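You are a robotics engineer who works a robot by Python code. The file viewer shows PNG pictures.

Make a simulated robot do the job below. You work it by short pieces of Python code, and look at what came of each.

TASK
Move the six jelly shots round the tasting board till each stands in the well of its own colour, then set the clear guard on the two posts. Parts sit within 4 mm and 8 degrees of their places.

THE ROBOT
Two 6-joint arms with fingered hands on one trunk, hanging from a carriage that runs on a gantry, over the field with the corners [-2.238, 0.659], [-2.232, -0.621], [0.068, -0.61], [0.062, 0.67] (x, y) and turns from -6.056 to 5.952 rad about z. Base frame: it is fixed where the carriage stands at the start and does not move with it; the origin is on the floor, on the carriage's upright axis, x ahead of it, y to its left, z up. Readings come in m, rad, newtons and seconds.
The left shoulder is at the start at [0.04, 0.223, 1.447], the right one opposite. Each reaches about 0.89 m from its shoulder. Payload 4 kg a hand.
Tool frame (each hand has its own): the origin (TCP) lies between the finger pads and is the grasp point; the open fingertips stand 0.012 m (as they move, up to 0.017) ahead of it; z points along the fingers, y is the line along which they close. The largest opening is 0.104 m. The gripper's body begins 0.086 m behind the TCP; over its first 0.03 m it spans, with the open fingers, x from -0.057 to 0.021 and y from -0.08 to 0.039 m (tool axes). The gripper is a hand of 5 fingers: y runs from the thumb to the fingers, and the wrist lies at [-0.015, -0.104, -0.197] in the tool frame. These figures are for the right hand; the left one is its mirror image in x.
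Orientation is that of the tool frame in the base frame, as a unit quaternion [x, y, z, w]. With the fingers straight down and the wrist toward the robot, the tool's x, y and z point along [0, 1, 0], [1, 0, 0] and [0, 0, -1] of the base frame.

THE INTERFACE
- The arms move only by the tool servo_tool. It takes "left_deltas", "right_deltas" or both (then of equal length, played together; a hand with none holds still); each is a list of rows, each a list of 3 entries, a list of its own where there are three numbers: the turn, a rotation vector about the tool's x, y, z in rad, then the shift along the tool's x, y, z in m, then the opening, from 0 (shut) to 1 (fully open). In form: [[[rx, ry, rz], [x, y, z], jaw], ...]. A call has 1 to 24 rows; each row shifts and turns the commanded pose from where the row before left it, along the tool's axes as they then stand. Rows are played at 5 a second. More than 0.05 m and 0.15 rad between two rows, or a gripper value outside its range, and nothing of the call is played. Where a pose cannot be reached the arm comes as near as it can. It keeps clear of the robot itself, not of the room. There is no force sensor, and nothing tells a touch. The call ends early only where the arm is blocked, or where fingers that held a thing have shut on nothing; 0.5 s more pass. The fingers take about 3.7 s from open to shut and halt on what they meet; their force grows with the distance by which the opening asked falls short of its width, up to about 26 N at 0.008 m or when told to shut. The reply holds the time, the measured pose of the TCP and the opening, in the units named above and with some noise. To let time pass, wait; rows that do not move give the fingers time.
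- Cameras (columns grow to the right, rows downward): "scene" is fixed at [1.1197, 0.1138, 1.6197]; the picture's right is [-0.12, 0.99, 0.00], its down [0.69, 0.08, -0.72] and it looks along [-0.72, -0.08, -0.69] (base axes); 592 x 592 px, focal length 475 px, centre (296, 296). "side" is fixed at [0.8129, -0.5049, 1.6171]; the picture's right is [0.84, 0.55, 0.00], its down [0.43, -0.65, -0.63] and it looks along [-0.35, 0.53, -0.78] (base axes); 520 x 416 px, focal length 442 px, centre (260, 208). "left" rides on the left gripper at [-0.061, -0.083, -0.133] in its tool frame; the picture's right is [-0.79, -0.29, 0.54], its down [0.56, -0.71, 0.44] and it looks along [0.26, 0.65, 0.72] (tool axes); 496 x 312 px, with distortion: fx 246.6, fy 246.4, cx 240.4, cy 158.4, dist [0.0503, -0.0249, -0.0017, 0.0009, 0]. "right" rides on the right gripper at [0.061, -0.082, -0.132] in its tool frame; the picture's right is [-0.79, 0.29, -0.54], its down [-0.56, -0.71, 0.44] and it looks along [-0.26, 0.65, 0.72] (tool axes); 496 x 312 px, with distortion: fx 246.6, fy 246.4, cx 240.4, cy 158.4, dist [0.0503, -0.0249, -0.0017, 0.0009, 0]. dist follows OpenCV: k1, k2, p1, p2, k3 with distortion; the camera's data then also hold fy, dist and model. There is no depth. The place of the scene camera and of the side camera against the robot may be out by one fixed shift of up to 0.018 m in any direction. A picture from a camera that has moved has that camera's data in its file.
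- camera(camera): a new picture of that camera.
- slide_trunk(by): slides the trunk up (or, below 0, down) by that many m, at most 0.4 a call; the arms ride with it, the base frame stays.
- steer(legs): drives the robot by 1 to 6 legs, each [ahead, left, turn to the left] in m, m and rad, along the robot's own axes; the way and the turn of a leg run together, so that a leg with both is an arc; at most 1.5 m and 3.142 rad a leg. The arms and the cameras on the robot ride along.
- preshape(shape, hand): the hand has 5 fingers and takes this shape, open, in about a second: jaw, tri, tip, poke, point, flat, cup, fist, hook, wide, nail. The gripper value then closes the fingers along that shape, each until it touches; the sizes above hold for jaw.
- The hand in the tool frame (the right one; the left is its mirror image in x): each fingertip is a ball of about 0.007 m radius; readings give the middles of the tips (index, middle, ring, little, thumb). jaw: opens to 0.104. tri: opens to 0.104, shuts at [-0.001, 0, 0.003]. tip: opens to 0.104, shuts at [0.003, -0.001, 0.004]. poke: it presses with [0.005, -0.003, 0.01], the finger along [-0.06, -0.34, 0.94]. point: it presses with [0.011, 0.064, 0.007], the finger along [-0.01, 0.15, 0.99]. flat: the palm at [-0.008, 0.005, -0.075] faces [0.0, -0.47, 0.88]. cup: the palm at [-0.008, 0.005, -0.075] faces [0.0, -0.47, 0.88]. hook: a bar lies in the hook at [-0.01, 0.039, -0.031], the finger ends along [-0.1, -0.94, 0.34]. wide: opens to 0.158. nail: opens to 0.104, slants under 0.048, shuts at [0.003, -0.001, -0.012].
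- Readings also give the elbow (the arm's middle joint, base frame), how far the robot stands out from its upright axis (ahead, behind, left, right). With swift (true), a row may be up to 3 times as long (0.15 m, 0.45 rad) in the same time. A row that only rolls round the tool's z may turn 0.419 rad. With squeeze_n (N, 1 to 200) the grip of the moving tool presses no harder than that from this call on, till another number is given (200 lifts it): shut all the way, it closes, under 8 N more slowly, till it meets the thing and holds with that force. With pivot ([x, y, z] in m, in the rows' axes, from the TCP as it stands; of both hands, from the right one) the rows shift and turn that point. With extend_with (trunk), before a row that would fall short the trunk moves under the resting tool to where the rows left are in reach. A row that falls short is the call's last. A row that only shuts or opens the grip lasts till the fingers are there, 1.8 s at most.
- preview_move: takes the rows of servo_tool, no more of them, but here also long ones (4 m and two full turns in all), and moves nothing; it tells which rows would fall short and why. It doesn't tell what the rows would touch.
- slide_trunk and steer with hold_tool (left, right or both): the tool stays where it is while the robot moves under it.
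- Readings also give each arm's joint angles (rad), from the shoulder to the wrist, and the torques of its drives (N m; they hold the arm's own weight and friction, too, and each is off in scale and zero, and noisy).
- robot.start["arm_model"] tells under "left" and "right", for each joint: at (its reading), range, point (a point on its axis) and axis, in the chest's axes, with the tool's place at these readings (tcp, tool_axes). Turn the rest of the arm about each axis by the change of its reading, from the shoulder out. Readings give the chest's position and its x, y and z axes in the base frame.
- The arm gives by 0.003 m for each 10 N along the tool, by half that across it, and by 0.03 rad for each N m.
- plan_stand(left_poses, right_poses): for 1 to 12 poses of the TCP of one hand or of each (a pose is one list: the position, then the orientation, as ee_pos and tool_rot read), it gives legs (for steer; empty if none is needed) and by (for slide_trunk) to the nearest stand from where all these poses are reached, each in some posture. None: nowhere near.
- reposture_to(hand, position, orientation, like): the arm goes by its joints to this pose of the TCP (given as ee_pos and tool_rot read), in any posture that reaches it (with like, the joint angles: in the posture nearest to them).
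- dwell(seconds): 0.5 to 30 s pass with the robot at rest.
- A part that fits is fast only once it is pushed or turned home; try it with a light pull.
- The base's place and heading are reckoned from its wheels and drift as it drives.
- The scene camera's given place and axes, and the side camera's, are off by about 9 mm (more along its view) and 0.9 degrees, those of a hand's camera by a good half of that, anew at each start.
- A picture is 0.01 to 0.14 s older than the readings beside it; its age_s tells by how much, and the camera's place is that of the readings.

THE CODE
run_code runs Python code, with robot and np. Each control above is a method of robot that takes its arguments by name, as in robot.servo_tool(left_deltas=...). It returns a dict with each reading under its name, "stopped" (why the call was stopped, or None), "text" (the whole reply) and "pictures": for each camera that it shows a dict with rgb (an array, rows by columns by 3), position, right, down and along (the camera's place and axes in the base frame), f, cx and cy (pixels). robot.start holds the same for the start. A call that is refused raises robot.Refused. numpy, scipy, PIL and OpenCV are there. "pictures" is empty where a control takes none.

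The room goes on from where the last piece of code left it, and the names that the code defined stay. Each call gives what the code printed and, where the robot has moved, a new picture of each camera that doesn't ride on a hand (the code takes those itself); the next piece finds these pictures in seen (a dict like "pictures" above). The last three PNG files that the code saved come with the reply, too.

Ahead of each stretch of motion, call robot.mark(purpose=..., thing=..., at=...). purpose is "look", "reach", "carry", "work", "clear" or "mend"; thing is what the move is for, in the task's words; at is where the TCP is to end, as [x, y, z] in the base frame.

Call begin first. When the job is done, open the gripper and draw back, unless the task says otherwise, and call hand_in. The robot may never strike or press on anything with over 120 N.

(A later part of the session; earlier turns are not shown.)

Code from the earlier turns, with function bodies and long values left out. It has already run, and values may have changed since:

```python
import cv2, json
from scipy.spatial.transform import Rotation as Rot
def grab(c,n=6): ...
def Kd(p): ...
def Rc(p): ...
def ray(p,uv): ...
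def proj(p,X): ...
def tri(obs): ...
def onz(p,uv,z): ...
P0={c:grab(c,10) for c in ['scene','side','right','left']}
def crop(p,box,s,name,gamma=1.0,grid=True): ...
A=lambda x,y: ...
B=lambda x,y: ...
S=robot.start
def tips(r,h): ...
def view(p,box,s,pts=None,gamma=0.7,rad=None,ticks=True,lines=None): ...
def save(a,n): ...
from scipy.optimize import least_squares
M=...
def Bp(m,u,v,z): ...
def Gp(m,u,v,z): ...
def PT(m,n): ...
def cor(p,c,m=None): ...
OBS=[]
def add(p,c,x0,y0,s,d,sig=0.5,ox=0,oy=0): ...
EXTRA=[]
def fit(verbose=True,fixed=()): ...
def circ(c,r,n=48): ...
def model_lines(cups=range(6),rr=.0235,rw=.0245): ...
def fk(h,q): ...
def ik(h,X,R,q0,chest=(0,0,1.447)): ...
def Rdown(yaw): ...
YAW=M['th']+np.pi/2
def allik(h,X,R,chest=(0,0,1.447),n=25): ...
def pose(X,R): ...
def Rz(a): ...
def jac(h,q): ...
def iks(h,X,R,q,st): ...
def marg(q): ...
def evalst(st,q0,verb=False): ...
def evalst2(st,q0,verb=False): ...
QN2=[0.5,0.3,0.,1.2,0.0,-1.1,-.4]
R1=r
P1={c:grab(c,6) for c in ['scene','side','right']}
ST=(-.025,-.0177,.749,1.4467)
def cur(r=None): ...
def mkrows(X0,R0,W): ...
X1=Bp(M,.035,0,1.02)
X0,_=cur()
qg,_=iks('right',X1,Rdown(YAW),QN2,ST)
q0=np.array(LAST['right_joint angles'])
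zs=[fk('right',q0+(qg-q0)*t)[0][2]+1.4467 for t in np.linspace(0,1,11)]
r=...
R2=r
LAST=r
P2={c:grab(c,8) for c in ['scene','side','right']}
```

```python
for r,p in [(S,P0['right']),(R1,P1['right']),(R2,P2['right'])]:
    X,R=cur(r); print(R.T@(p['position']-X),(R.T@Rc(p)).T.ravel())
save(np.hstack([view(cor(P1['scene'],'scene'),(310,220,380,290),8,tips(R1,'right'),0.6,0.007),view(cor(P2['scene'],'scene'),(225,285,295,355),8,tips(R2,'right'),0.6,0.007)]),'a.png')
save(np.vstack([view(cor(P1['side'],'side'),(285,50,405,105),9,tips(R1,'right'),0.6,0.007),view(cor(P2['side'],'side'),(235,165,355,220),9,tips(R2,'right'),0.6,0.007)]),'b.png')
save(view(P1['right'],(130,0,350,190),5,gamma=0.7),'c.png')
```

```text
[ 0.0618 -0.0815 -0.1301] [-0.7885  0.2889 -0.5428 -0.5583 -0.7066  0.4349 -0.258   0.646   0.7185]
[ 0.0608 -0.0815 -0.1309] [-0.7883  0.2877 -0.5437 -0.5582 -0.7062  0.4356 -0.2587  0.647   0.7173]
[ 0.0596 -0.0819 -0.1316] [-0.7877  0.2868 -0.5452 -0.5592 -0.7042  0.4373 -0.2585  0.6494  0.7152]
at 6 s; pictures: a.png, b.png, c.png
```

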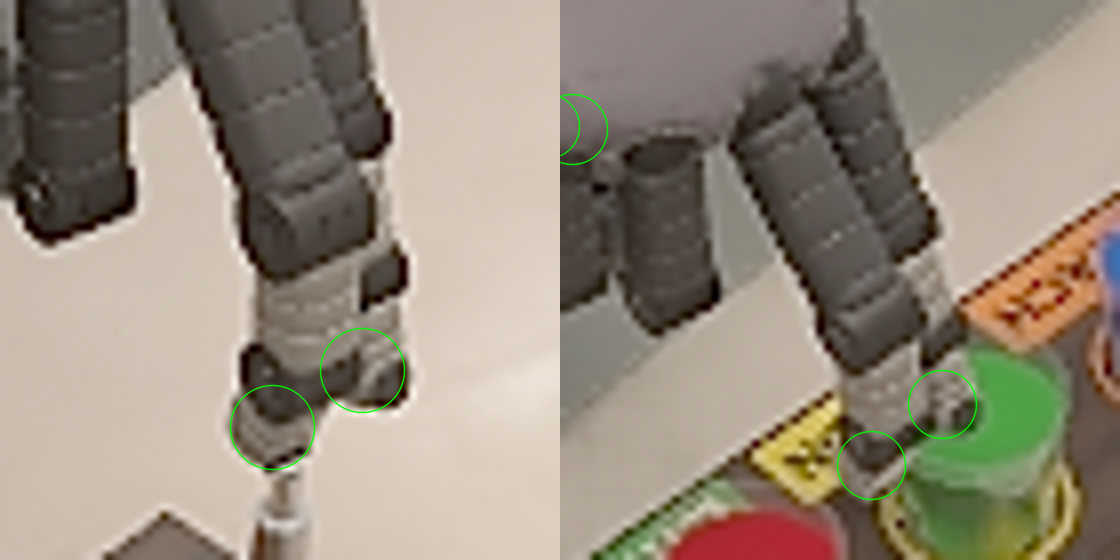

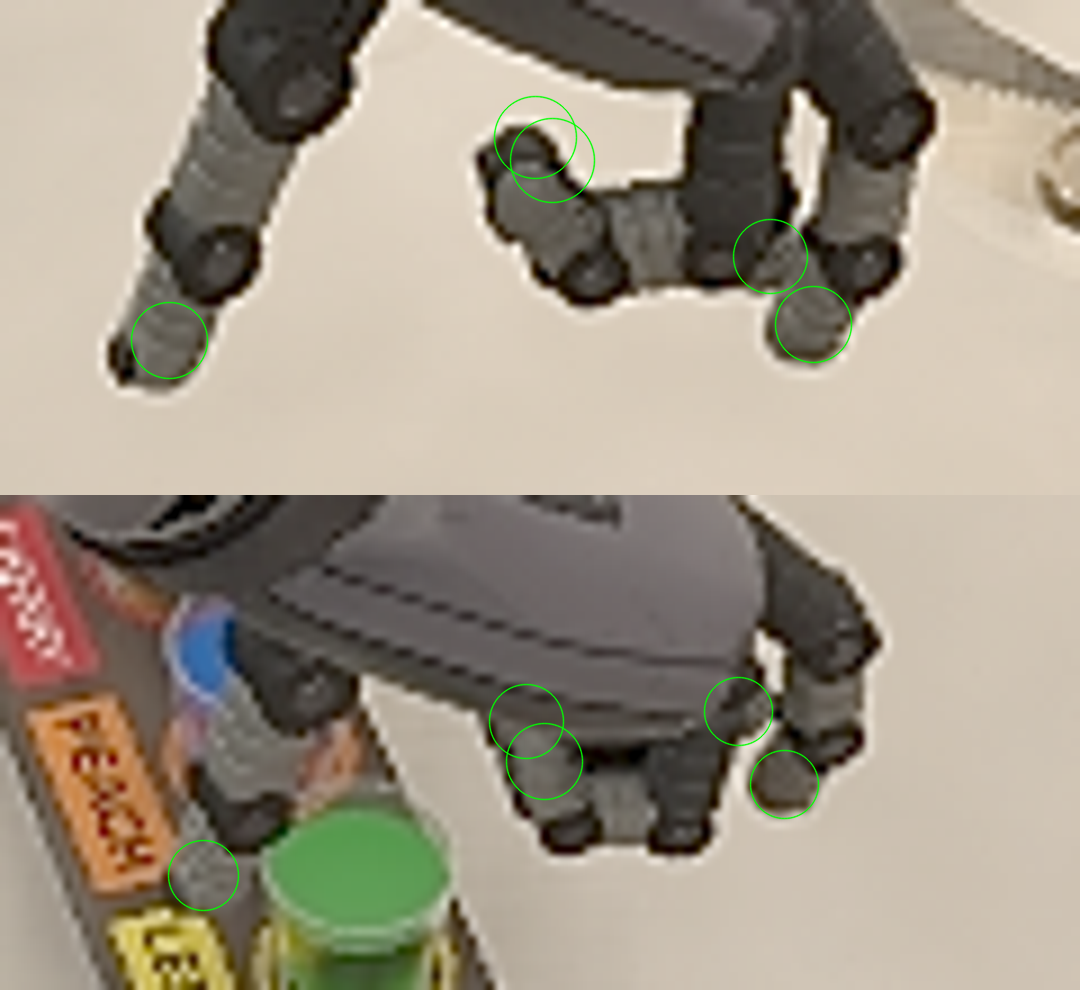

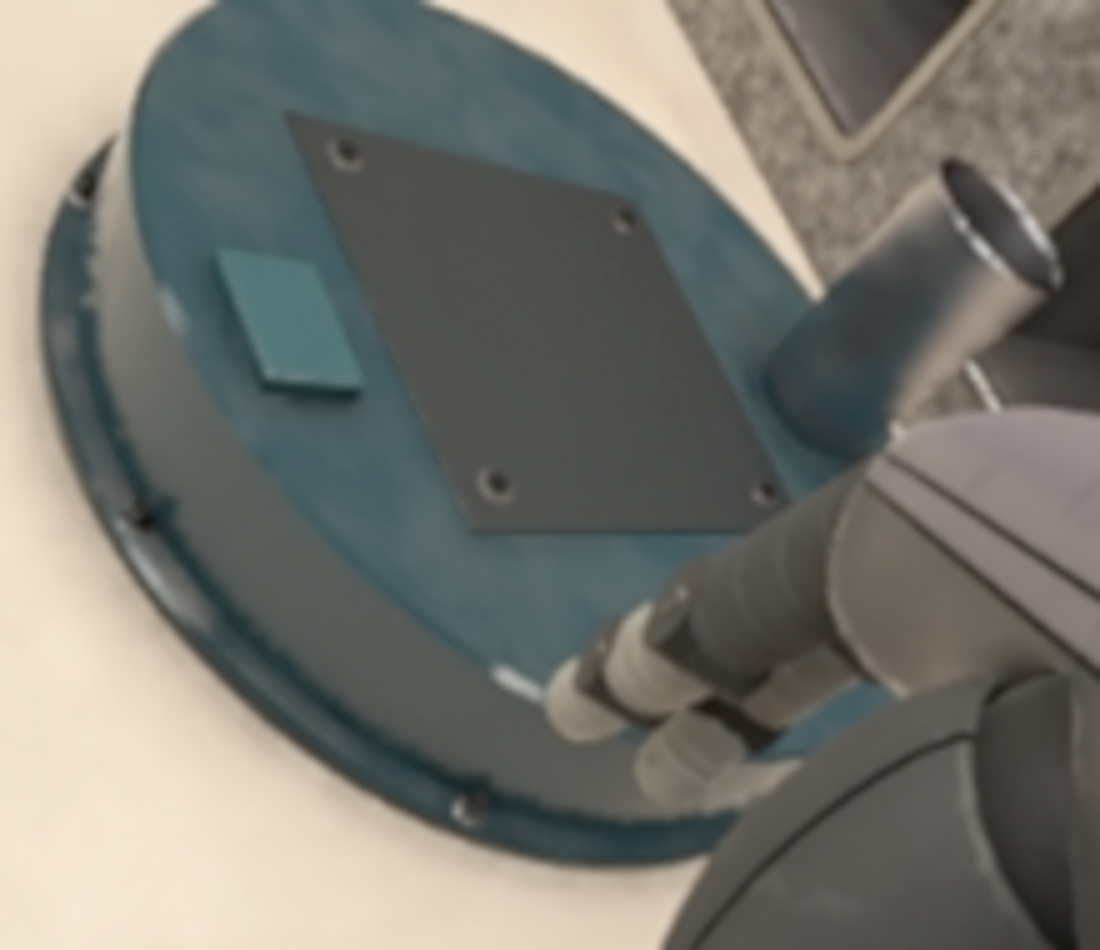

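```python
CT=np.array([.061,-.082,-.132]); U,_,Vt=np.linalg.svd(np.array([[-.7882,.2878,-.5439],[-.5586,-.7057,.436],[-.2584,.6475,.717]]).T); CR=U@Vt
def toolof(p):
    R=Rc(p)@CR.T; U,_,Vt=np.linalg.svd(R);R=U@Vt; return p['position']-R@CT,R
def tipsc(p,r): X,R=toolof(p); return X+np.array(r['right_fingertips'])@R.T
for r,p in [(S,P0['right']),(R1,P1['right']),(R2,P2['right'])]: print(toolof(p)[0],r['right_ee_pos'])
print([ (i,c,len(L)) for i,(p,c,L) in enumerate(OBS)])
OBS.pop(8)
# older (pre-turn) robot-borne observations count less
for i in (4,5,6,7,8):
    p,c,L=OBS[i]; OBS[i]=(p,c,[(n,uv,s*(3 if i==4 else 1.6)) for n,uv,s in L])
T1,T2=tipsc(P1['right'],R1),tipsc(P2['right'],R2)
add(P1['scene'],'scene',310,220,8,[(T1[0],(367,368)),(T1[1],(272,427))],.7)
add(P2['scene'],'scene',225,285,8,[(T2[0],(944,400)),(T2[1],(873,462))],.8,ox=560)
add(P1['side'],'side',285,50,9,[(T1[4],(160,349)),(T1[1],(808,325))],.6)
add(P2['side'],'side',235,165,9,[(T2[4],(203,872)),(T2[1],(783,779))],.6,oy=495)
add(P2['right'],'right',0,100,4,[(T2[0],(989,159)),(T2[1],(1061,212)),(T2[4],(826,772))],1.0)
add(P2['right'],'right',0,100,4,{'l_1_2':(212,456),'l_1_3':(134,545),'l_2_0':(177,566),'l_2_1':(253,475),'l_2_2':(499,597),'l_2_3':(444,690),'l_3_0':(483,707),'l_3_1':(536,615),'l_3_2':(743,717),'l_3_3':(704,811),'l_4_0':(738,825),'bc_2':(1248,769)},.4)
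M.update(rr=.023,rw=.024)
CIRC=[]
def addc(p,c,x0,y0,s,name,rk,pts,sig=.6):
    uv=[(x0+a/s-.5,y0+b/s-.5) for a,b in pts]
    def f(m):
        q=cor(p,c,m); C=PT(m,name); D=np.linalg.norm(C-q['position'])
        return np.array([np.linalg.norm(onz(q,u,C[2])-C)-m[rk] for u in uv])*q['f']/D/sig
    EXTRA.append(f)
p=P2['right']
addc(p,'right',0,100,4,'w_1','rw',[(41,293),(170,384),(305,288),(80,353),(268,348)])
addc(p,'right',0,100,4,'w_2','rw',[(348,440),(445,531),(378,505),(520,503)])
addc(p,'right',0,100,4,'w_3','rw',[(607,565),(688,658),(632,630),(635,503)])
addc(p,'right',0,100,4,'j_1','rr',[(24,208),(160,116),(314,222),(180,312)],1.2)
addc(p,'right',0,100,4,'j_2','rr',[(374,385),(485,289),(600,390),(485,485)],1.2)
addc(p,'right',0,100,4,'j_3','rr',[(660,535),(748,441),(840,535),(752,630)],1.2)
o=fit(); print(np.degrees([M['th'],M['gth']])); print([PT(M,f'w_{i}') for i in range(6)])
for x in o[9:]: print(x)
```

```text
[ 0.51   -0.3516  1.1913] [0.5098, -0.3525, 1.1934]
[0.5892 0.0712 1.1924] [0.5888, 0.0711, 1.1935]
[ 0.5816 -0.0534  1.019 ] [0.5802, -0.0528, 1.0192]
[(0, 'scene', 17), (1, 'scene', 18), (2, 'side', 26), (3, 'side', 19), (4, 'right', 18), (5, 'scene', 3), (6, 'scene', 3), (7, 'side', 3), (8, 'right', 3), (9, 'side', 4)]
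bx=0.5554±0.0005  by=-0.0324±0.0005  th=-0.6790±0.0023  zb=0.8829±0.0009  zt=0.8607±0.0012  L=0.2441±0.0005  v0=-0.0538±0.0007  v1=0.0300±0.0005  d=0.0700±0.0001  a=0.2273±0.0005  zpin=0.9437±0.0010  zsh=0.9282±0.0013  zj=0.9227±0.0010  lw=0.0303±0.0001  l0=-0.0507±0.0003  l1=-0.0288±0.0003  gx=0.4849±0.0008  gy=-0.1469±0.0007  gth=-0.5906±0.0026  gt=0.0033±0.0010  gL=0.2423±0.0006  gw=0.0257±0.0004  zk=0.8888±0.0021  scene0=-0.0091±0.0027  scene1=-0.0080±0.0026  scene2=-0.0048±0.0020  scene3=-0.0114±0.0021  scene4=0.0041±0.0020  scene5=0.0219±0.0015  side0=0.0046±0.0026  side1=0.0114±0.0026  side2=-0.0003±0.0021  side3=-0.0068±0.0022  side4=0.0048±0.0021  side5=-0.0098±0.0016  right0=-0.0010±0.0036  right1=0.0052±0.0025  right2=0.0037±0.0020  right3=-0.0005±0.0007  right4=0.0036±0.0011  right5=-0.0121±0.0010  rr=0.0231±0.0004  rw=0.0235±0.0003
[0.57, 0.42, 0.38, 0.64, 0.3, 0.52, 0.57, 0.51, 0.34, 0.36, 0.32, 0.74, 0.6, 1.2, 0.76, 0.7, 0.4, 0.39, 0.22, 0.39, 0.42, 0.8]
[-38.9032 -33.8378]
[array([0.4193, 0.0775, 0.8829]), array([0.4738, 0.0335, 0.8829]), array([ 0.5282, -0.0104,  0.8829]), array([ 0.5827, -0.0543,  0.8829]), array([ 0.6371, -0.0983,  0.8829]), array([ 0.6915, -0.1422,  0.8829])]
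[-0.4761  0.3311  0.4015 -0.1207]
[-0.3183  0.3852 -0.3667  0.1189]
[ 0.5969 -1.2683 -0.4099  0.2304]
[-0.1738  0.8117 -0.222   0.8355]
[ 0.3734  1.5295  0.2806  0.8807  0.0952 -2.2884]
[ 0.8334  0.0365 -1.2868 -0.1554  0.0546 -0.2088  1.1948  0.9735  0.7689  0.366  -0.499  -1.0322 -1.2346 -0.7178 -0.4994 -0.0333  0.0448  1.3802  0.5938
 -0.2664 -0.5688  0.4911  1.1891 -0.6731]
[ 0.3557  0.3101  0.8214 -1.1227 -0.5589]
[ 0.3516  0.2873 -0.2178 -0.6113]
[ 0.1612  0.5663 -0.5115  0.0069]
[-0.0509 -0.2522  0.0953 -0.3559]
[-0.21    0.5269  0.4982 -0.2306]
[-0.092  -0.4198  0.7157 -0.1573]
[-0.6889 -0.5669 -0.4981 -0.3025 -0.7604  0.2764  1.4623  0.2876  0.7128 -0.0165 -0.4536  0.3216 -0.6536 -0.1109  0.576   0.4159 -0.1032  0.7184 -2.4138]
at 6 s; pictures: none, as the robot has not moved
```

```python
CMD=[X1.copy(),Rdown(YAW),1.0]
YAW=M['th']+np.pi/2; RG=Rdown(YAW)
def loc(X): d=np.array(X)-[M['bx'],M['by'],0]; return Rz(-M['th'])@d
def brief(r):
    X,R=cur(r)
    print('t',r['time'],'stopped',r['stopped'],'board uvz',loc(X),'err mm',1000*Rz(-M['th'])@(X-CMD[0]),'rot',Rot.from_matrix(CMD[1].T@R).as_rotvec(),'gap',r['right_finger_gap'],'chest',r['chest position'])
    print('   tips',[r['right_fingertips'][i] for i in (0,1,4)],'q',r['right_joint angles'],'tq',r['right_joint torques'])
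def play(W,**kw):
    global LAST
    assert len(W)<=24
    r=robot.servo_tool(right_deltas=mkrows(CMD[0],CMD[1],W),**kw); CMD[:]=[np.array(W[-1][0]),W[-1][1],W[-1][2]]; LAST=r; brief(r)
    if r['stopped'] or 'short' in r['text']: print(r['text']); raise RuntimeError('stopped')
    return r
def path(pts,n,R1=None,j1=None,jspan=(0,1),rspan=(0,1),rad=.02):
    # rounded polyline from the commanded pose, eased at both ends
    pts=[CMD[0]]+[np.array(p,float) for p in pts]; D=[pts[0]]
    for a,b,c in zip(pts,pts[1:],pts[2:]):
        la,lc=np.linalg.norm(a-b),np.linalg.norm(c-b); p0=b+(a-b)/la*min(rad,la*.5); p2=b+(c-b)/lc*min(rad*1.5,lc*.5)
        D+=[(1-t)**2*p0+2*t*(1-t)*b+t*t*p2 for t in np.linspace(0,1,12)]
    D=np.array(D+[pts[-1]]); s=np.r_[0,np.cumsum(np.linalg.norm(np.diff(D,axis=0),axis=1)+1e-12)]
    R1=CMD[1] if R1 is None else R1; j1=CMD[2] if j1 is None else j1; w=Rot.from_matrix(CMD[1].T@R1).as_rotvec(); W=[]
    v=np.sin(np.pi*(np.arange(n)+.5)/n)**.8; F=np.cumsum(v)/v.sum()
    for f in F:
        X=np.array([np.interp(f*s[-1],s,D[:,k]) for k in range(3)])
        fr=np.clip((f-rspan[0])/(rspan[1]-rspan[0]),0,1); fj=np.clip((f-jspan[0])/(jspan[1]-jspan[0]),0,1)
        W.append((X,CMD[1]@Rot.from_rotvec(w*fr).as_matrix(),CMD[2]+(j1-CMD[2])*fj))
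    return W
def well(i,z): return Bp(M,(i-2.5)*M['d'],0,z)
ZG=.913
robot.mark(purpose='reach',thing='red jelly shot',at=well(3,ZG).tolist())
R3=play(path([well(3,ZG)],7,RG,.64,(0,.9)))
P3={c:grab(c,8) for c in ['scene','side','right']}
print(loc(toolof(P3['right'])[0]))
def ml(): return model_lines(rr=M['rr'],rw=M['rw'])[:12]
save(view(cor(P3['right'],'right'),(0,0,380,312),3,tipsc(P3['right'],R3),0.7,0.007,lines=ml()),'a.png')
save(np.hstack([view(cor(P3['scene'],'scene'),(190,300,290,400),6,tips(R3,'right'),0.6,0.007),view(cor(P3['side'],'side'),(240,190,340,290),6,tips(R3,'right'),0.6,0.007)]),'b.png')
```

```text
t 8.3 stopped None board uvz [0.0357 0.0022 0.9122] err mm [ 0.675   2.2478 -0.8   ] rot [ 0.      0.     -0.0001] gap 0.0654 chest [-0.0249, -0.0177, 1.4464]
   tips [[0.0091, 0.04, 0.0038], [-0.0101, 0.04, 0.0039], [0.0005, -0.039, 0.002]] q [-0.218, 0.606, 0.0, 1.731, 0.632, -0.84, -0.068] tq [5.76, 8.54, 0.97, 4.22, -0.63, 0.65, 0.11]
[0.035  0.001  0.9118]
at 8 s; pictures: scene, side, a.png, b.png
```

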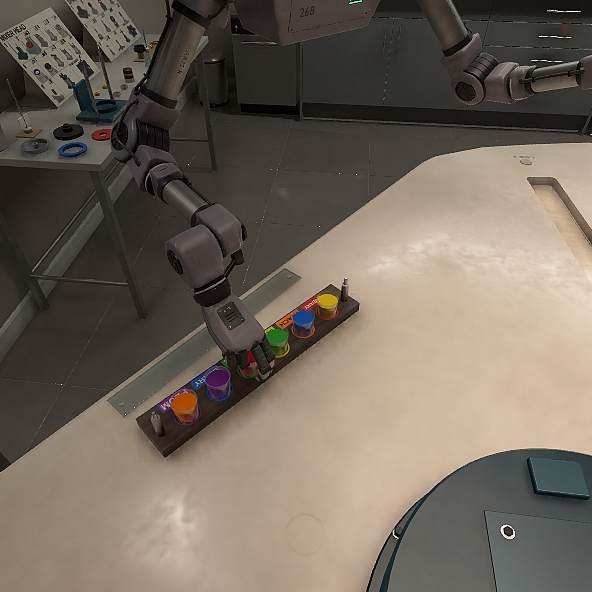

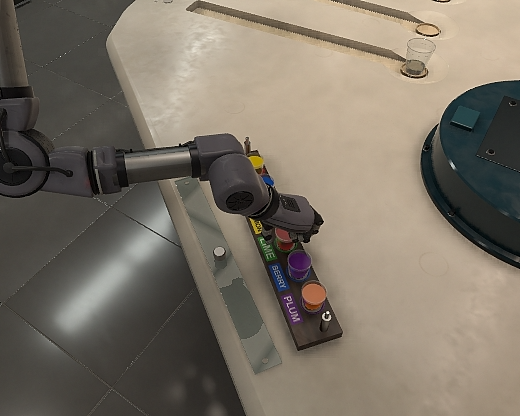

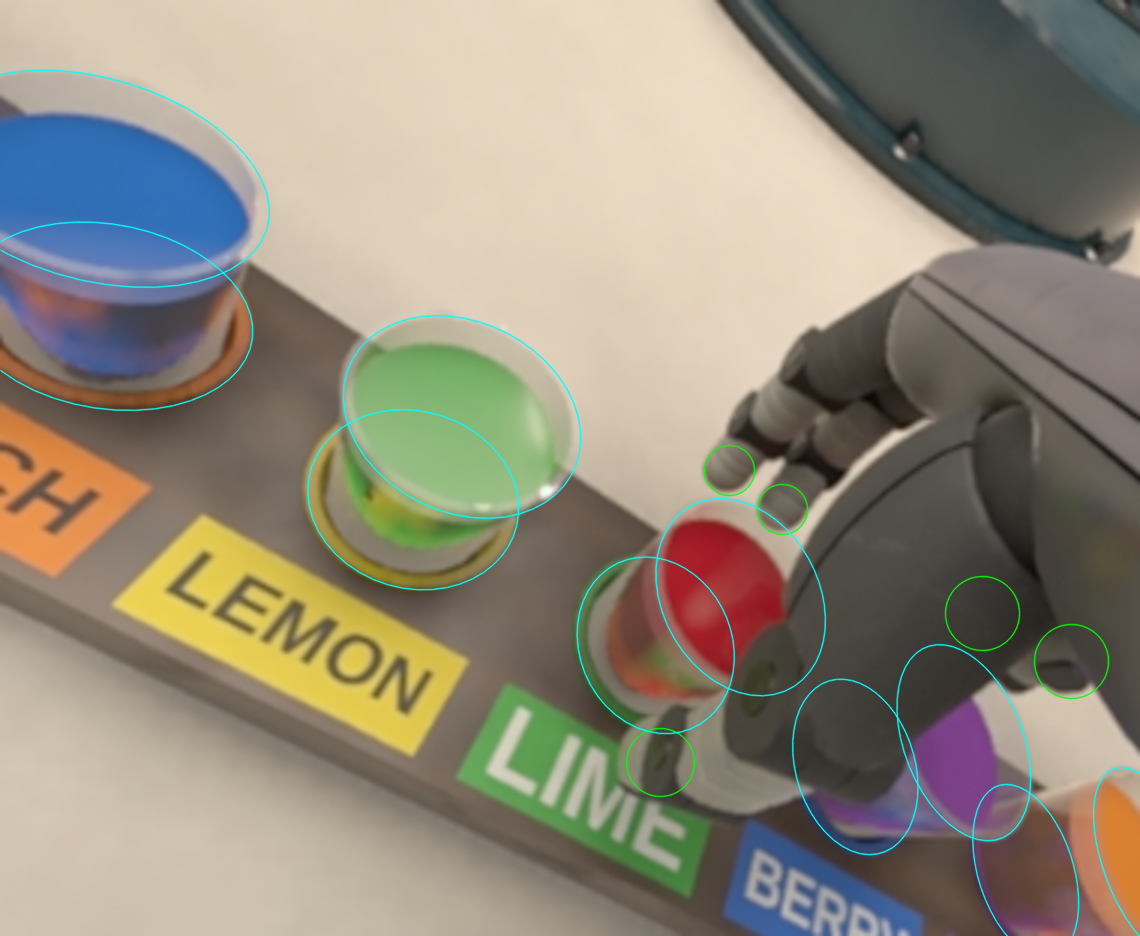

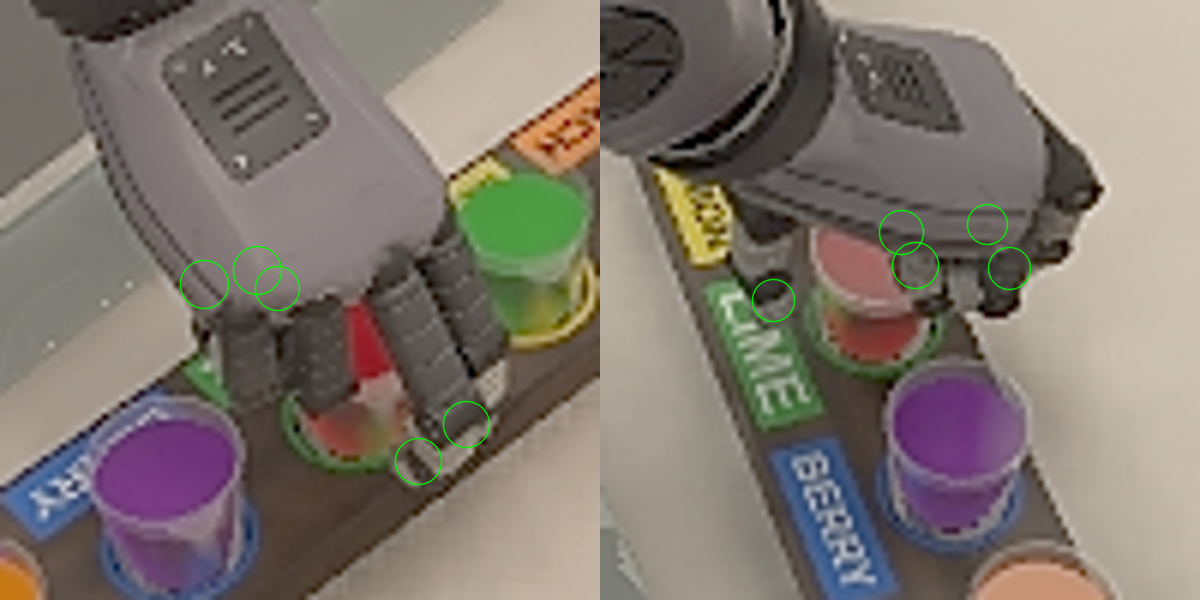

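```python
R4=play([(CMD[0],CMD[1],0.0)],squeeze_n=8)
P4={c:grab(c,6) for c in ['scene','side','right']}
print(loc(toolof(P4['right'])[0]))
save(view(cor(P4['right'],'right'),(100,80,380,312),4,tipsc(P4['right'],R4),0.7,0.007,lines=ml()),'a.png')
save(np.hstack([view(cor(P4['scene'],'scene'),(190,300,290,400),6,None,0.6,0.007),view(cor(P4['side'],'side'),(240,190,340,290),6,None,0.6,0.007)]),'b.png')
```

```text
t 10.4 stopped None board uvz [0.0355 0.0018 0.912 ] err mm [ 0.4893  1.841  -1.    ] rot [ 0.0019 -0.0007 -0.0001] gap 0.0347 chest [-0.025, -0.0177, 1.4464]
   tips [[0.0084, 0.0241, 0.0045], [-0.0103, 0.0231, 0.0041], [-0.0008, -0.0271, 0.003]] q [-0.218, 0.606, 0.0, 1.731, 0.632, -0.84, -0.068] tq [6.61, 8.68, 0.36, 4.77, -0.55, 0.55, 0.01]
[0.0349 0.0005 0.9116]
at 10 s; pictures: scene, side, a.png, b.png
```

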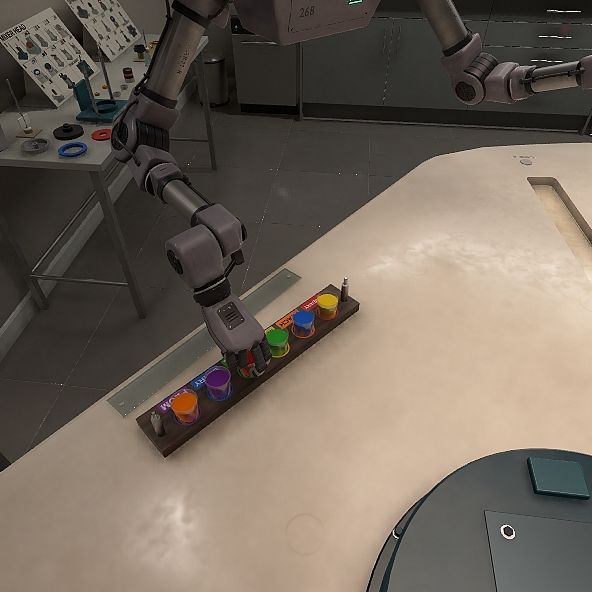

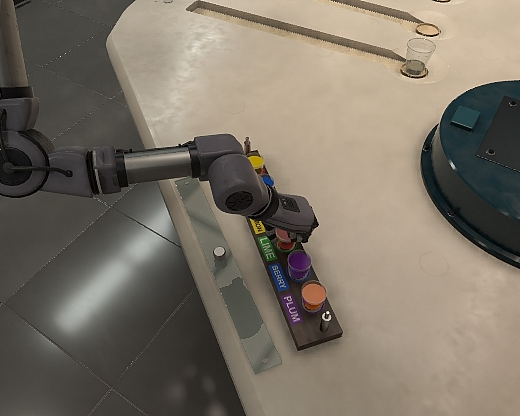

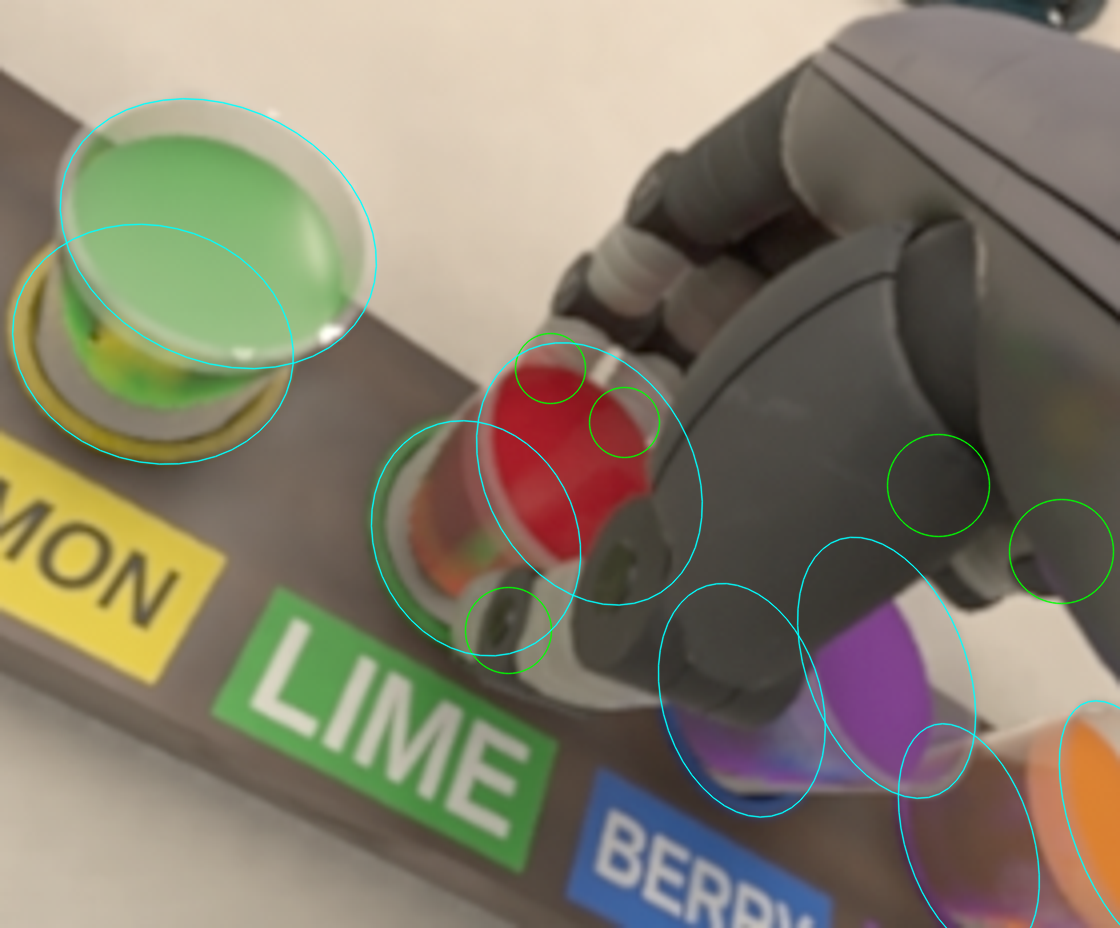

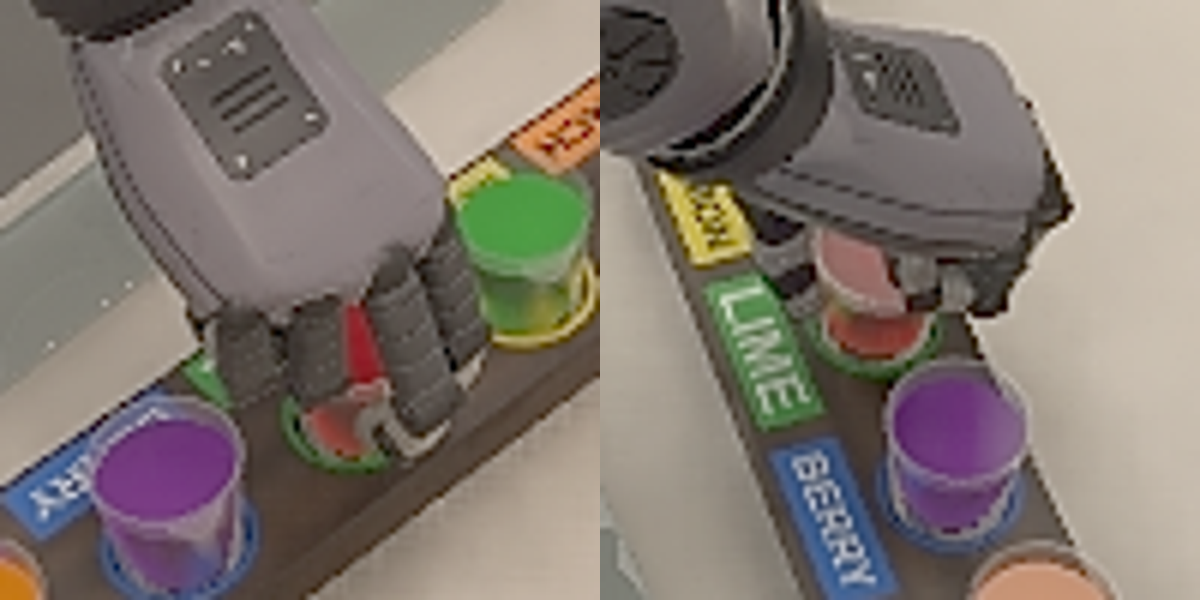

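```python
add(P3['right'],'right',0,0,3,{'l_1_2':(153,488),'l_1_3':(54,579),'l_2_0':(110,605),'l_2_1':(202,514),'l_2_2':(470,661),'l_2_3':(414,759),'l_3_0':(455,777),'l_3_1':(506,682),'l_3_3':(690,899),'l_4_0':(722,916),'l_4_1':(748,819),'l_4_2':(923,917)},.4)
def buf(u,z): return Bp(M,u,.105,z)
robot.mark(purpose='carry',thing='red jelly shot',at=buf(-.035,.90).tolist())
R5=play(path([well(3,ZG+.06),buf(-.035,ZG+.06),buf(-.035,.924)],11,rad=.025))
P5={c:grab(c,8) for c in ['scene','side','right']}
X,R=toolof(P5['right']); print(loc(X))
def cupc(r):
    t=np.array(r['right_fingertips'])[[0,1,4],:2]; A=2*(t[1:]-t[0]); b=(t[1:]**2).sum(1)-(t[0]**2).sum(); c=np.linalg.solve(A,b); return c,np.linalg.norm(t[0]-c)
print(cupc(R4),cupc(R5))
c=X+R@np.r_[cupc(R5)[0],0]
Ls=[circ(c+[0,0,.0111],.0231),circ(c+[0,0,.0111-.048],.018)]
save(view(cor(P5['right'],'right'),(150,130,330,280),6,None,0.9,lines=Ls),'a.png')
def around(p,X,h): u=proj(p,X)[0].round().astype(int); return (u[0]-h,u[1]-h,u[0]+h,u[1]+h)
def two(P,X,h,s,lines=None,g=.8): return np.hstack([view(cor(P[c],c),around(cor(P[c],c),X,h),s,None,g,lines=lines) for c in ('scene','side')])
save(np.vstack([two(P5,c-[0,0,.02],28,10),two(P5,c-[0,0,.02],28,10,Ls)]),'b.png')
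```

```text
t 13.1 stopped None board uvz [-0.0352  0.1062  0.9241] err mm [-0.2397  1.1781  0.1   ] rot [ 0.0019 -0.0007 -0.0001] gap 0.0344 chest [-0.025, -0.0177, 1.4464]
   tips [[0.0076, 0.0229, 0.0032], [-0.0099, 0.0216, 0.0033], [-0.0008, -0.0271, 0.003]] q [0.096, 0.279, 0.0, 1.597, 0.374, -1.051, -0.155] tq [12.46, 5.54, 0.76, 5.48, -0.58, 0.71, 0.07]
[-0.0357  0.1051  0.9237]
(array([ 0.0004, -0.0009]), np.float64(0.02624388460792314)) (array([ 0.0006, -0.0016]), np.float64(0.0255061256522464))
at 13 s; pictures: scene, side, a.png, b.png
```

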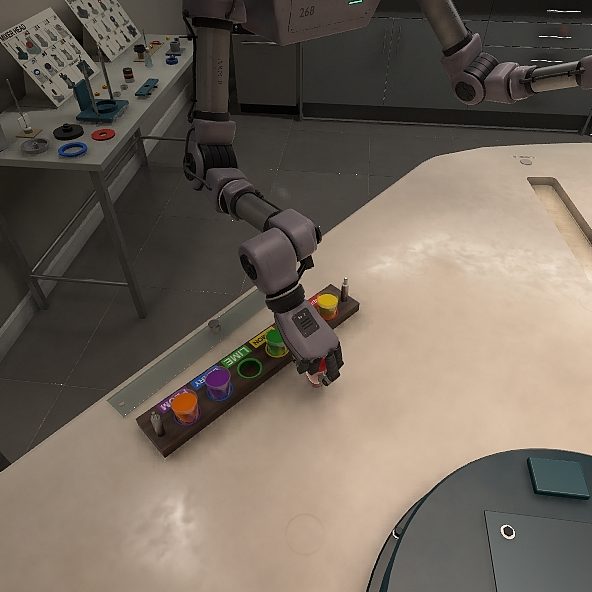

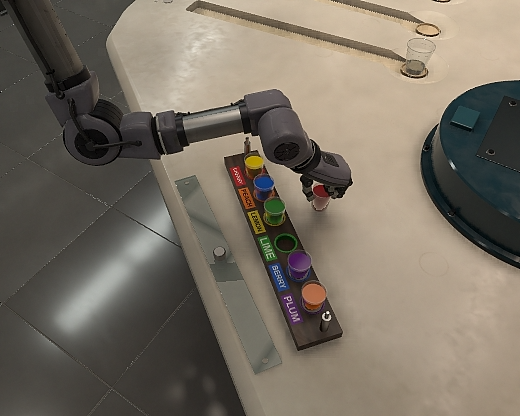

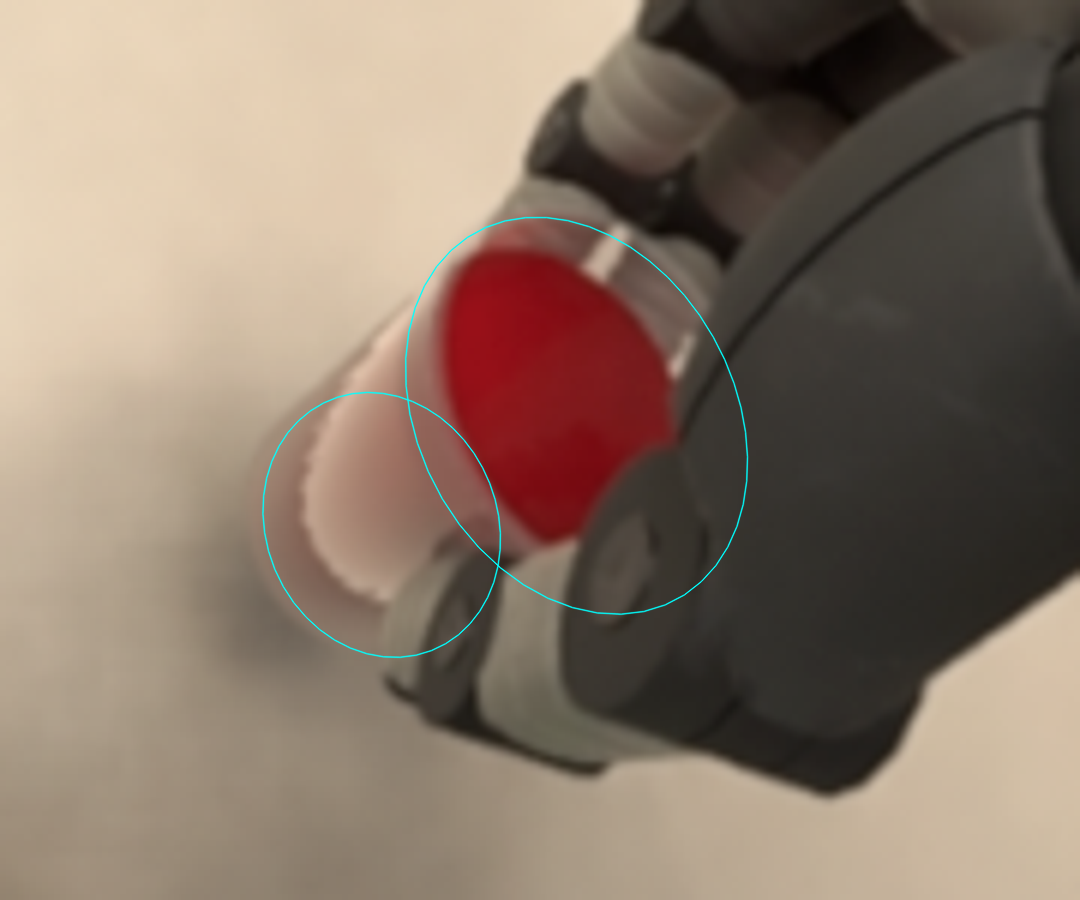

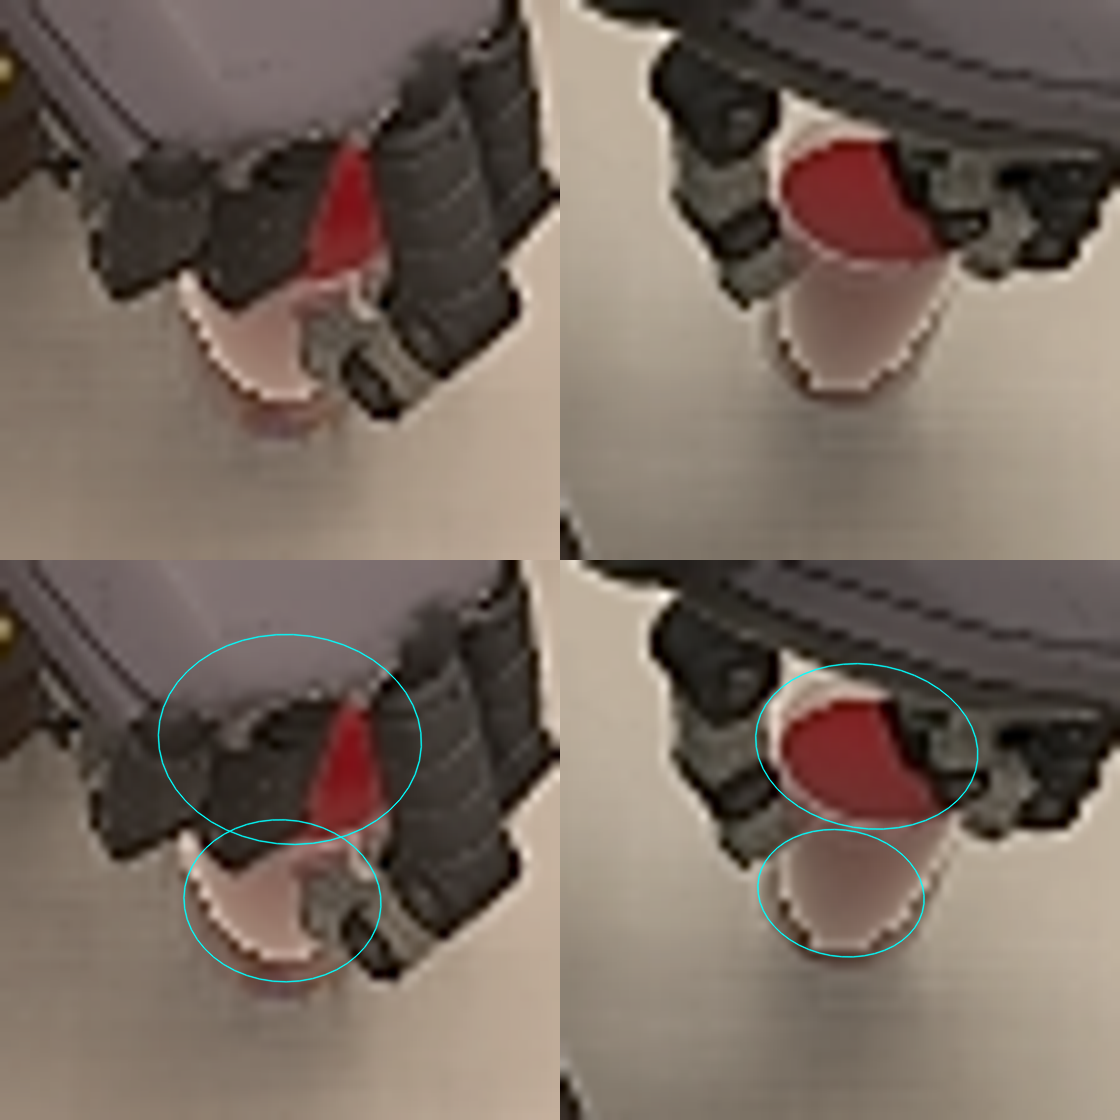

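```python
o=fit()
def enh(p,box,s,lo,hi):
    a=np.clip((p['avg'][box[1]:box[3],box[0]:box[2]]-lo)/(hi-lo),0,1)*255
    return cv2.resize(a,None,fx=s,fy=s,interpolation=cv2.INTER_CUBIC).clip(0,255).astype(np.uint8)
save(enh(P5['right'],(180,150,280,250),10,60,220),'a.png')
bxs={k:around(cor(P5[k],k),c-[0,0,.02],22) for k in ('scene','side')}; print(bxs)
save(np.hstack([enh(P5[k],bxs[k],14,40,180) for k in ('scene','side')]),'b.png')
w=PT(M,'w_3')
save(np.vstack([two(P5,w,20,12,None,.45),two(P5,w,20,12,[circ(w,.0205),circ(w-[0,0,.012],.0205)],.45)]),'c.png')
```

```text
bx=0.5554±0.0005  by=-0.0319±0.0004  th=-0.6810±0.0018  zb=0.8826±0.0008  zt=0.8605±0.0012  L=0.2437±0.0005  v0=-0.0537±0.0007  v1=0.0302±0.0004  d=0.0699±0.0001  a=0.2270±0.0005  zpin=0.9435±0.0010  zsh=0.9280±0.0012  zj=0.9225±0.0010  lw=0.0302±0.0001  l0=-0.0507±0.0003  l1=-0.0287±0.0003  gx=0.4848±0.0007  gy=-0.1462±0.0006  gth=-0.5924±0.0023  gt=0.0032±0.0011  gL=0.2420±0.0006  gw=0.0257±0.0004  zk=0.8885±0.0020  scene0=-0.0104±0.0025  scene1=-0.0063±0.0023  scene2=-0.0043±0.0018  scene3=-0.0124±0.0020  scene4=0.0032±0.0019  scene5=0.0229±0.0014  side0=0.0049±0.0025  side1=0.0137±0.0025  side2=0.0004±0.0019  side3=-0.0085±0.0021  side4=0.0049±0.0021  side5=-0.0083±0.0015  right0=-0.0018±0.0016  right1=-0.0001±0.0012  right2=0.0058±0.0015  right3=0.0006±0.0005  right4=0.0035±0.0005  right5=-0.0106±0.0008  rr=0.0230±0.0004  rw=0.0235±0.0003
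[0.58, 0.44, 0.39, 0.65, 0.29, 0.51, 0.61, 0.6, 0.31, 0.35, 0.45, 0.85, 0.65, 0.81, 1.1, 0.83, 0.67, 0.33, 0.43, 0.26, 0.48, 0.51, 0.77]
{'scene': (np.int64(294), np.int64(350), np.int64(338), np.int64(394)), 'side': (np.int64(297), np.int64(177), np.int64(341), np.int64(221))}
at 13 s; pictures: a.png, b.png, c.png
```

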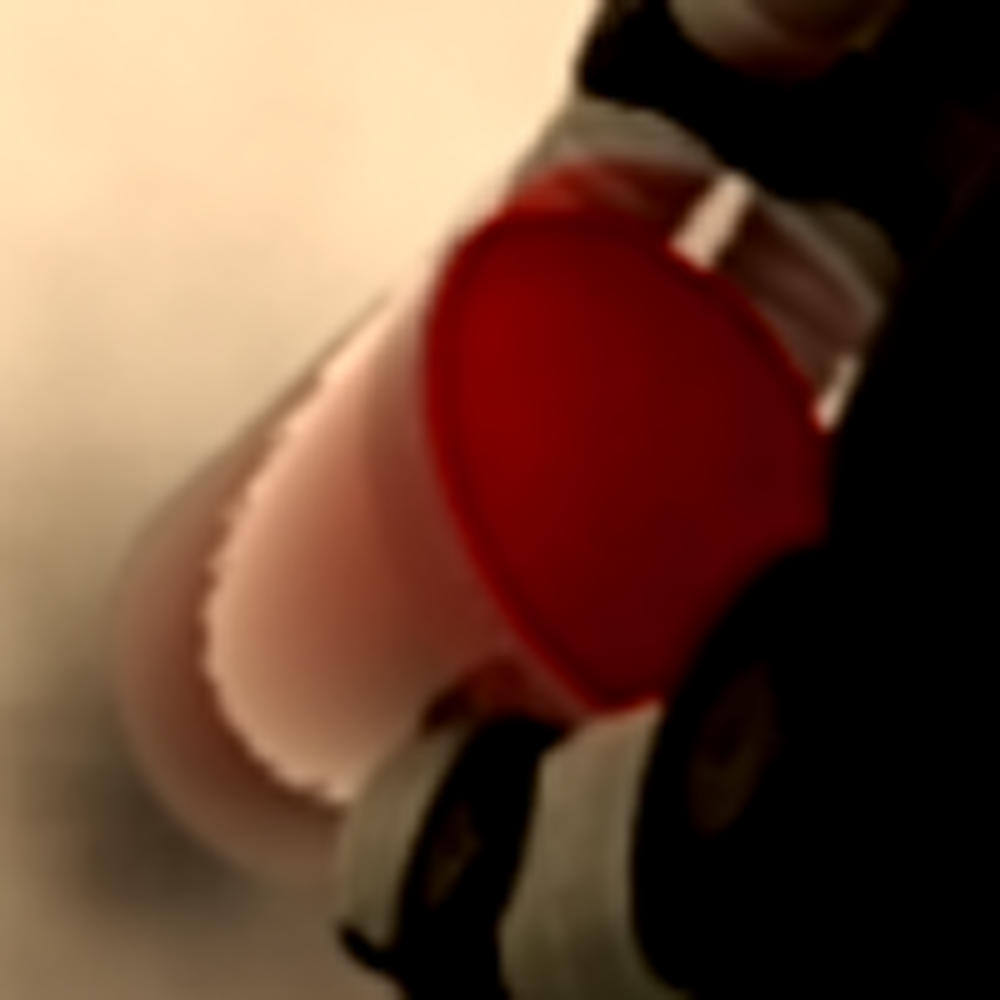

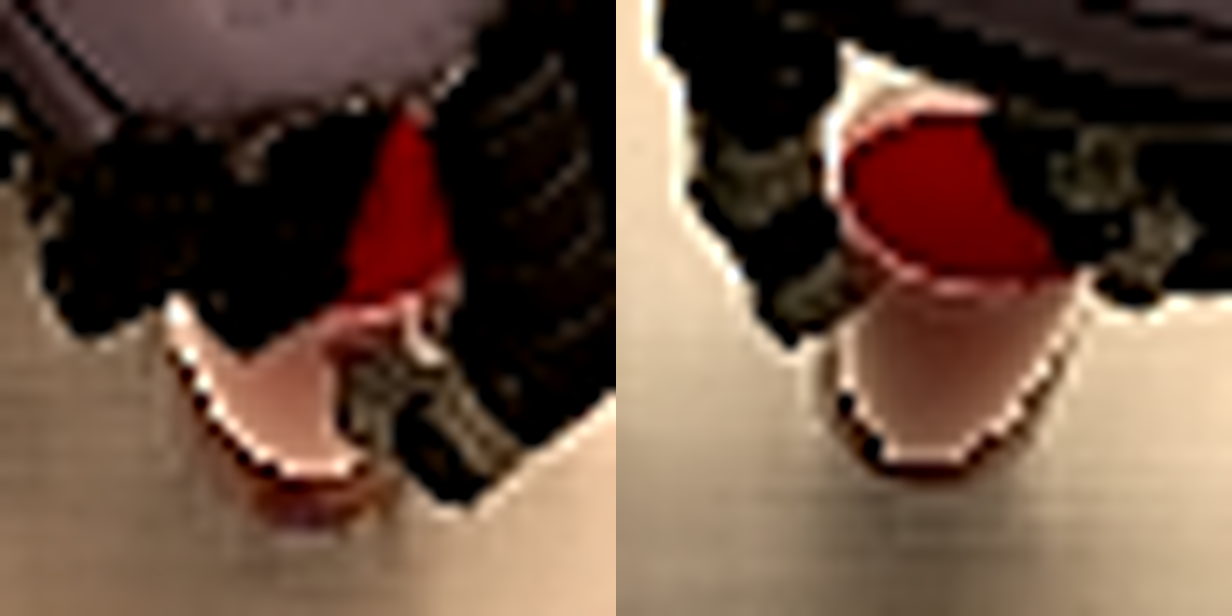

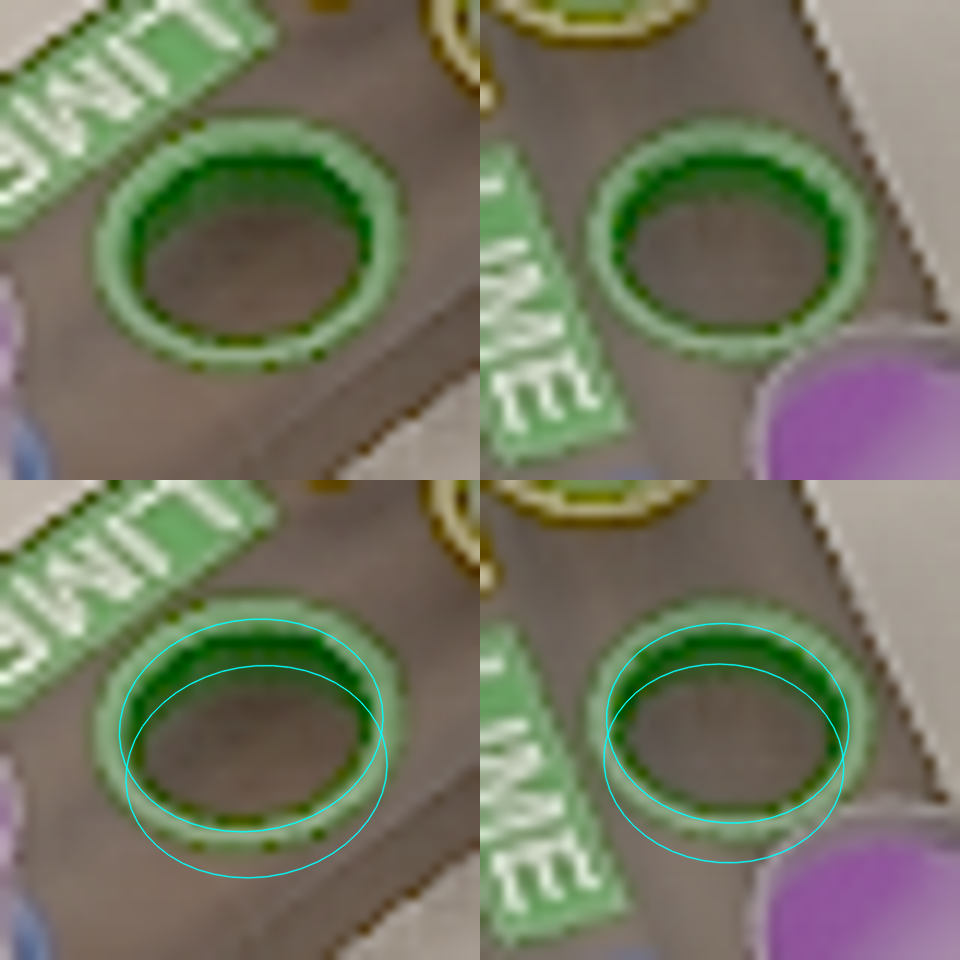

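```python
def px(x0,y0,s,pts,ox=0,oy=0): return [(x0+(a-ox)/s-.5,y0+(b-oy)/s-.5) for a,b in pts]
def circ3(c,ax,r,n=180):
    ax=ax/np.linalg.norm(ax); e1=np.cross(ax,[1,0,0]);e1/=np.linalg.norm(e1);e2=np.cross(ax,e1);t=np.linspace(0,2*np.pi,n)
    return c+r*(np.outer(np.cos(t),e1)+np.outer(np.sin(t),e2))
def cres(q,uv,C,ax,r):
    out=[]
    for u in uv:
        o_,v=ray(q,u); Y=o_+v*np.dot(C-o_,ax)/np.dot(v,ax); out.append((np.linalg.norm(Y-C)-r)*q['f']/np.linalg.norm(C-o_))
    return out
qs={k:cor(P5[k],k) for k in P5}
bot={'right':px(180,150,10,[(112,620),(120,705),(160,790),(235,858),(310,885),(135,545)]),'scene':px(294,350,14,[(305,535),(235,510),(375,520),(195,460)]),'side':px(297,177,14,[(815,385),(850,460),(925,490),(995,468)],ox=616)}
top={'right':px(180,150,10,[(590,150),(700,165),(860,285),(405,400),(450,590),(540,720)]),'side':px(297,177,14,[(825,180),(860,258),(950,298),(1040,285),(930,78)],ox=616),'scene':px(294,350,14,[(340,328),(420,305)])}
def f(x):
    T,Bo=x[:3],x[3:6];ax=T-Bo
    return np.r_[sum([cres(qs[k],bot[k],Bo,ax,x[6]) for k in bot],[]),sum([cres(qs[k],top[k],T,ax,.0228) for k in top],[])]
s=least_squares(f,np.r_[c+[0,0,.011],c-[0,0,.04],.017],x_scale=.001)
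print(s.fun); print('top',loc(s.x[:3])-loc(X),'bot',loc(s.x[3:6])-loc(X),s.x[6],np.sqrt(np.diag(np.linalg.inv(s.jac.T@s.jac)))*.5)
```

```text
[ 0.1957  0.0911 -0.0112 -0.0963  0.1261 -0.0727  0.0522  0.1556 -0.6124  0.006  -0.0807  0.2807  0.2964 -0.6245  0.3371  0.2242  0.3679  0.0988 -0.0146
  0.2471 -0.2692  0.4787  0.3107 -0.4938 -1.3381  0.1415  0.0484]
top [0.0006 0.0001 0.0113] bot [-0.0015  0.0006 -0.0416] 0.018175209272154998 [0.0002 0.0003 0.0003 0.0003 0.0003 0.0011 0.0006]
at 13 s; pictures: none, as the robot has not moved
```

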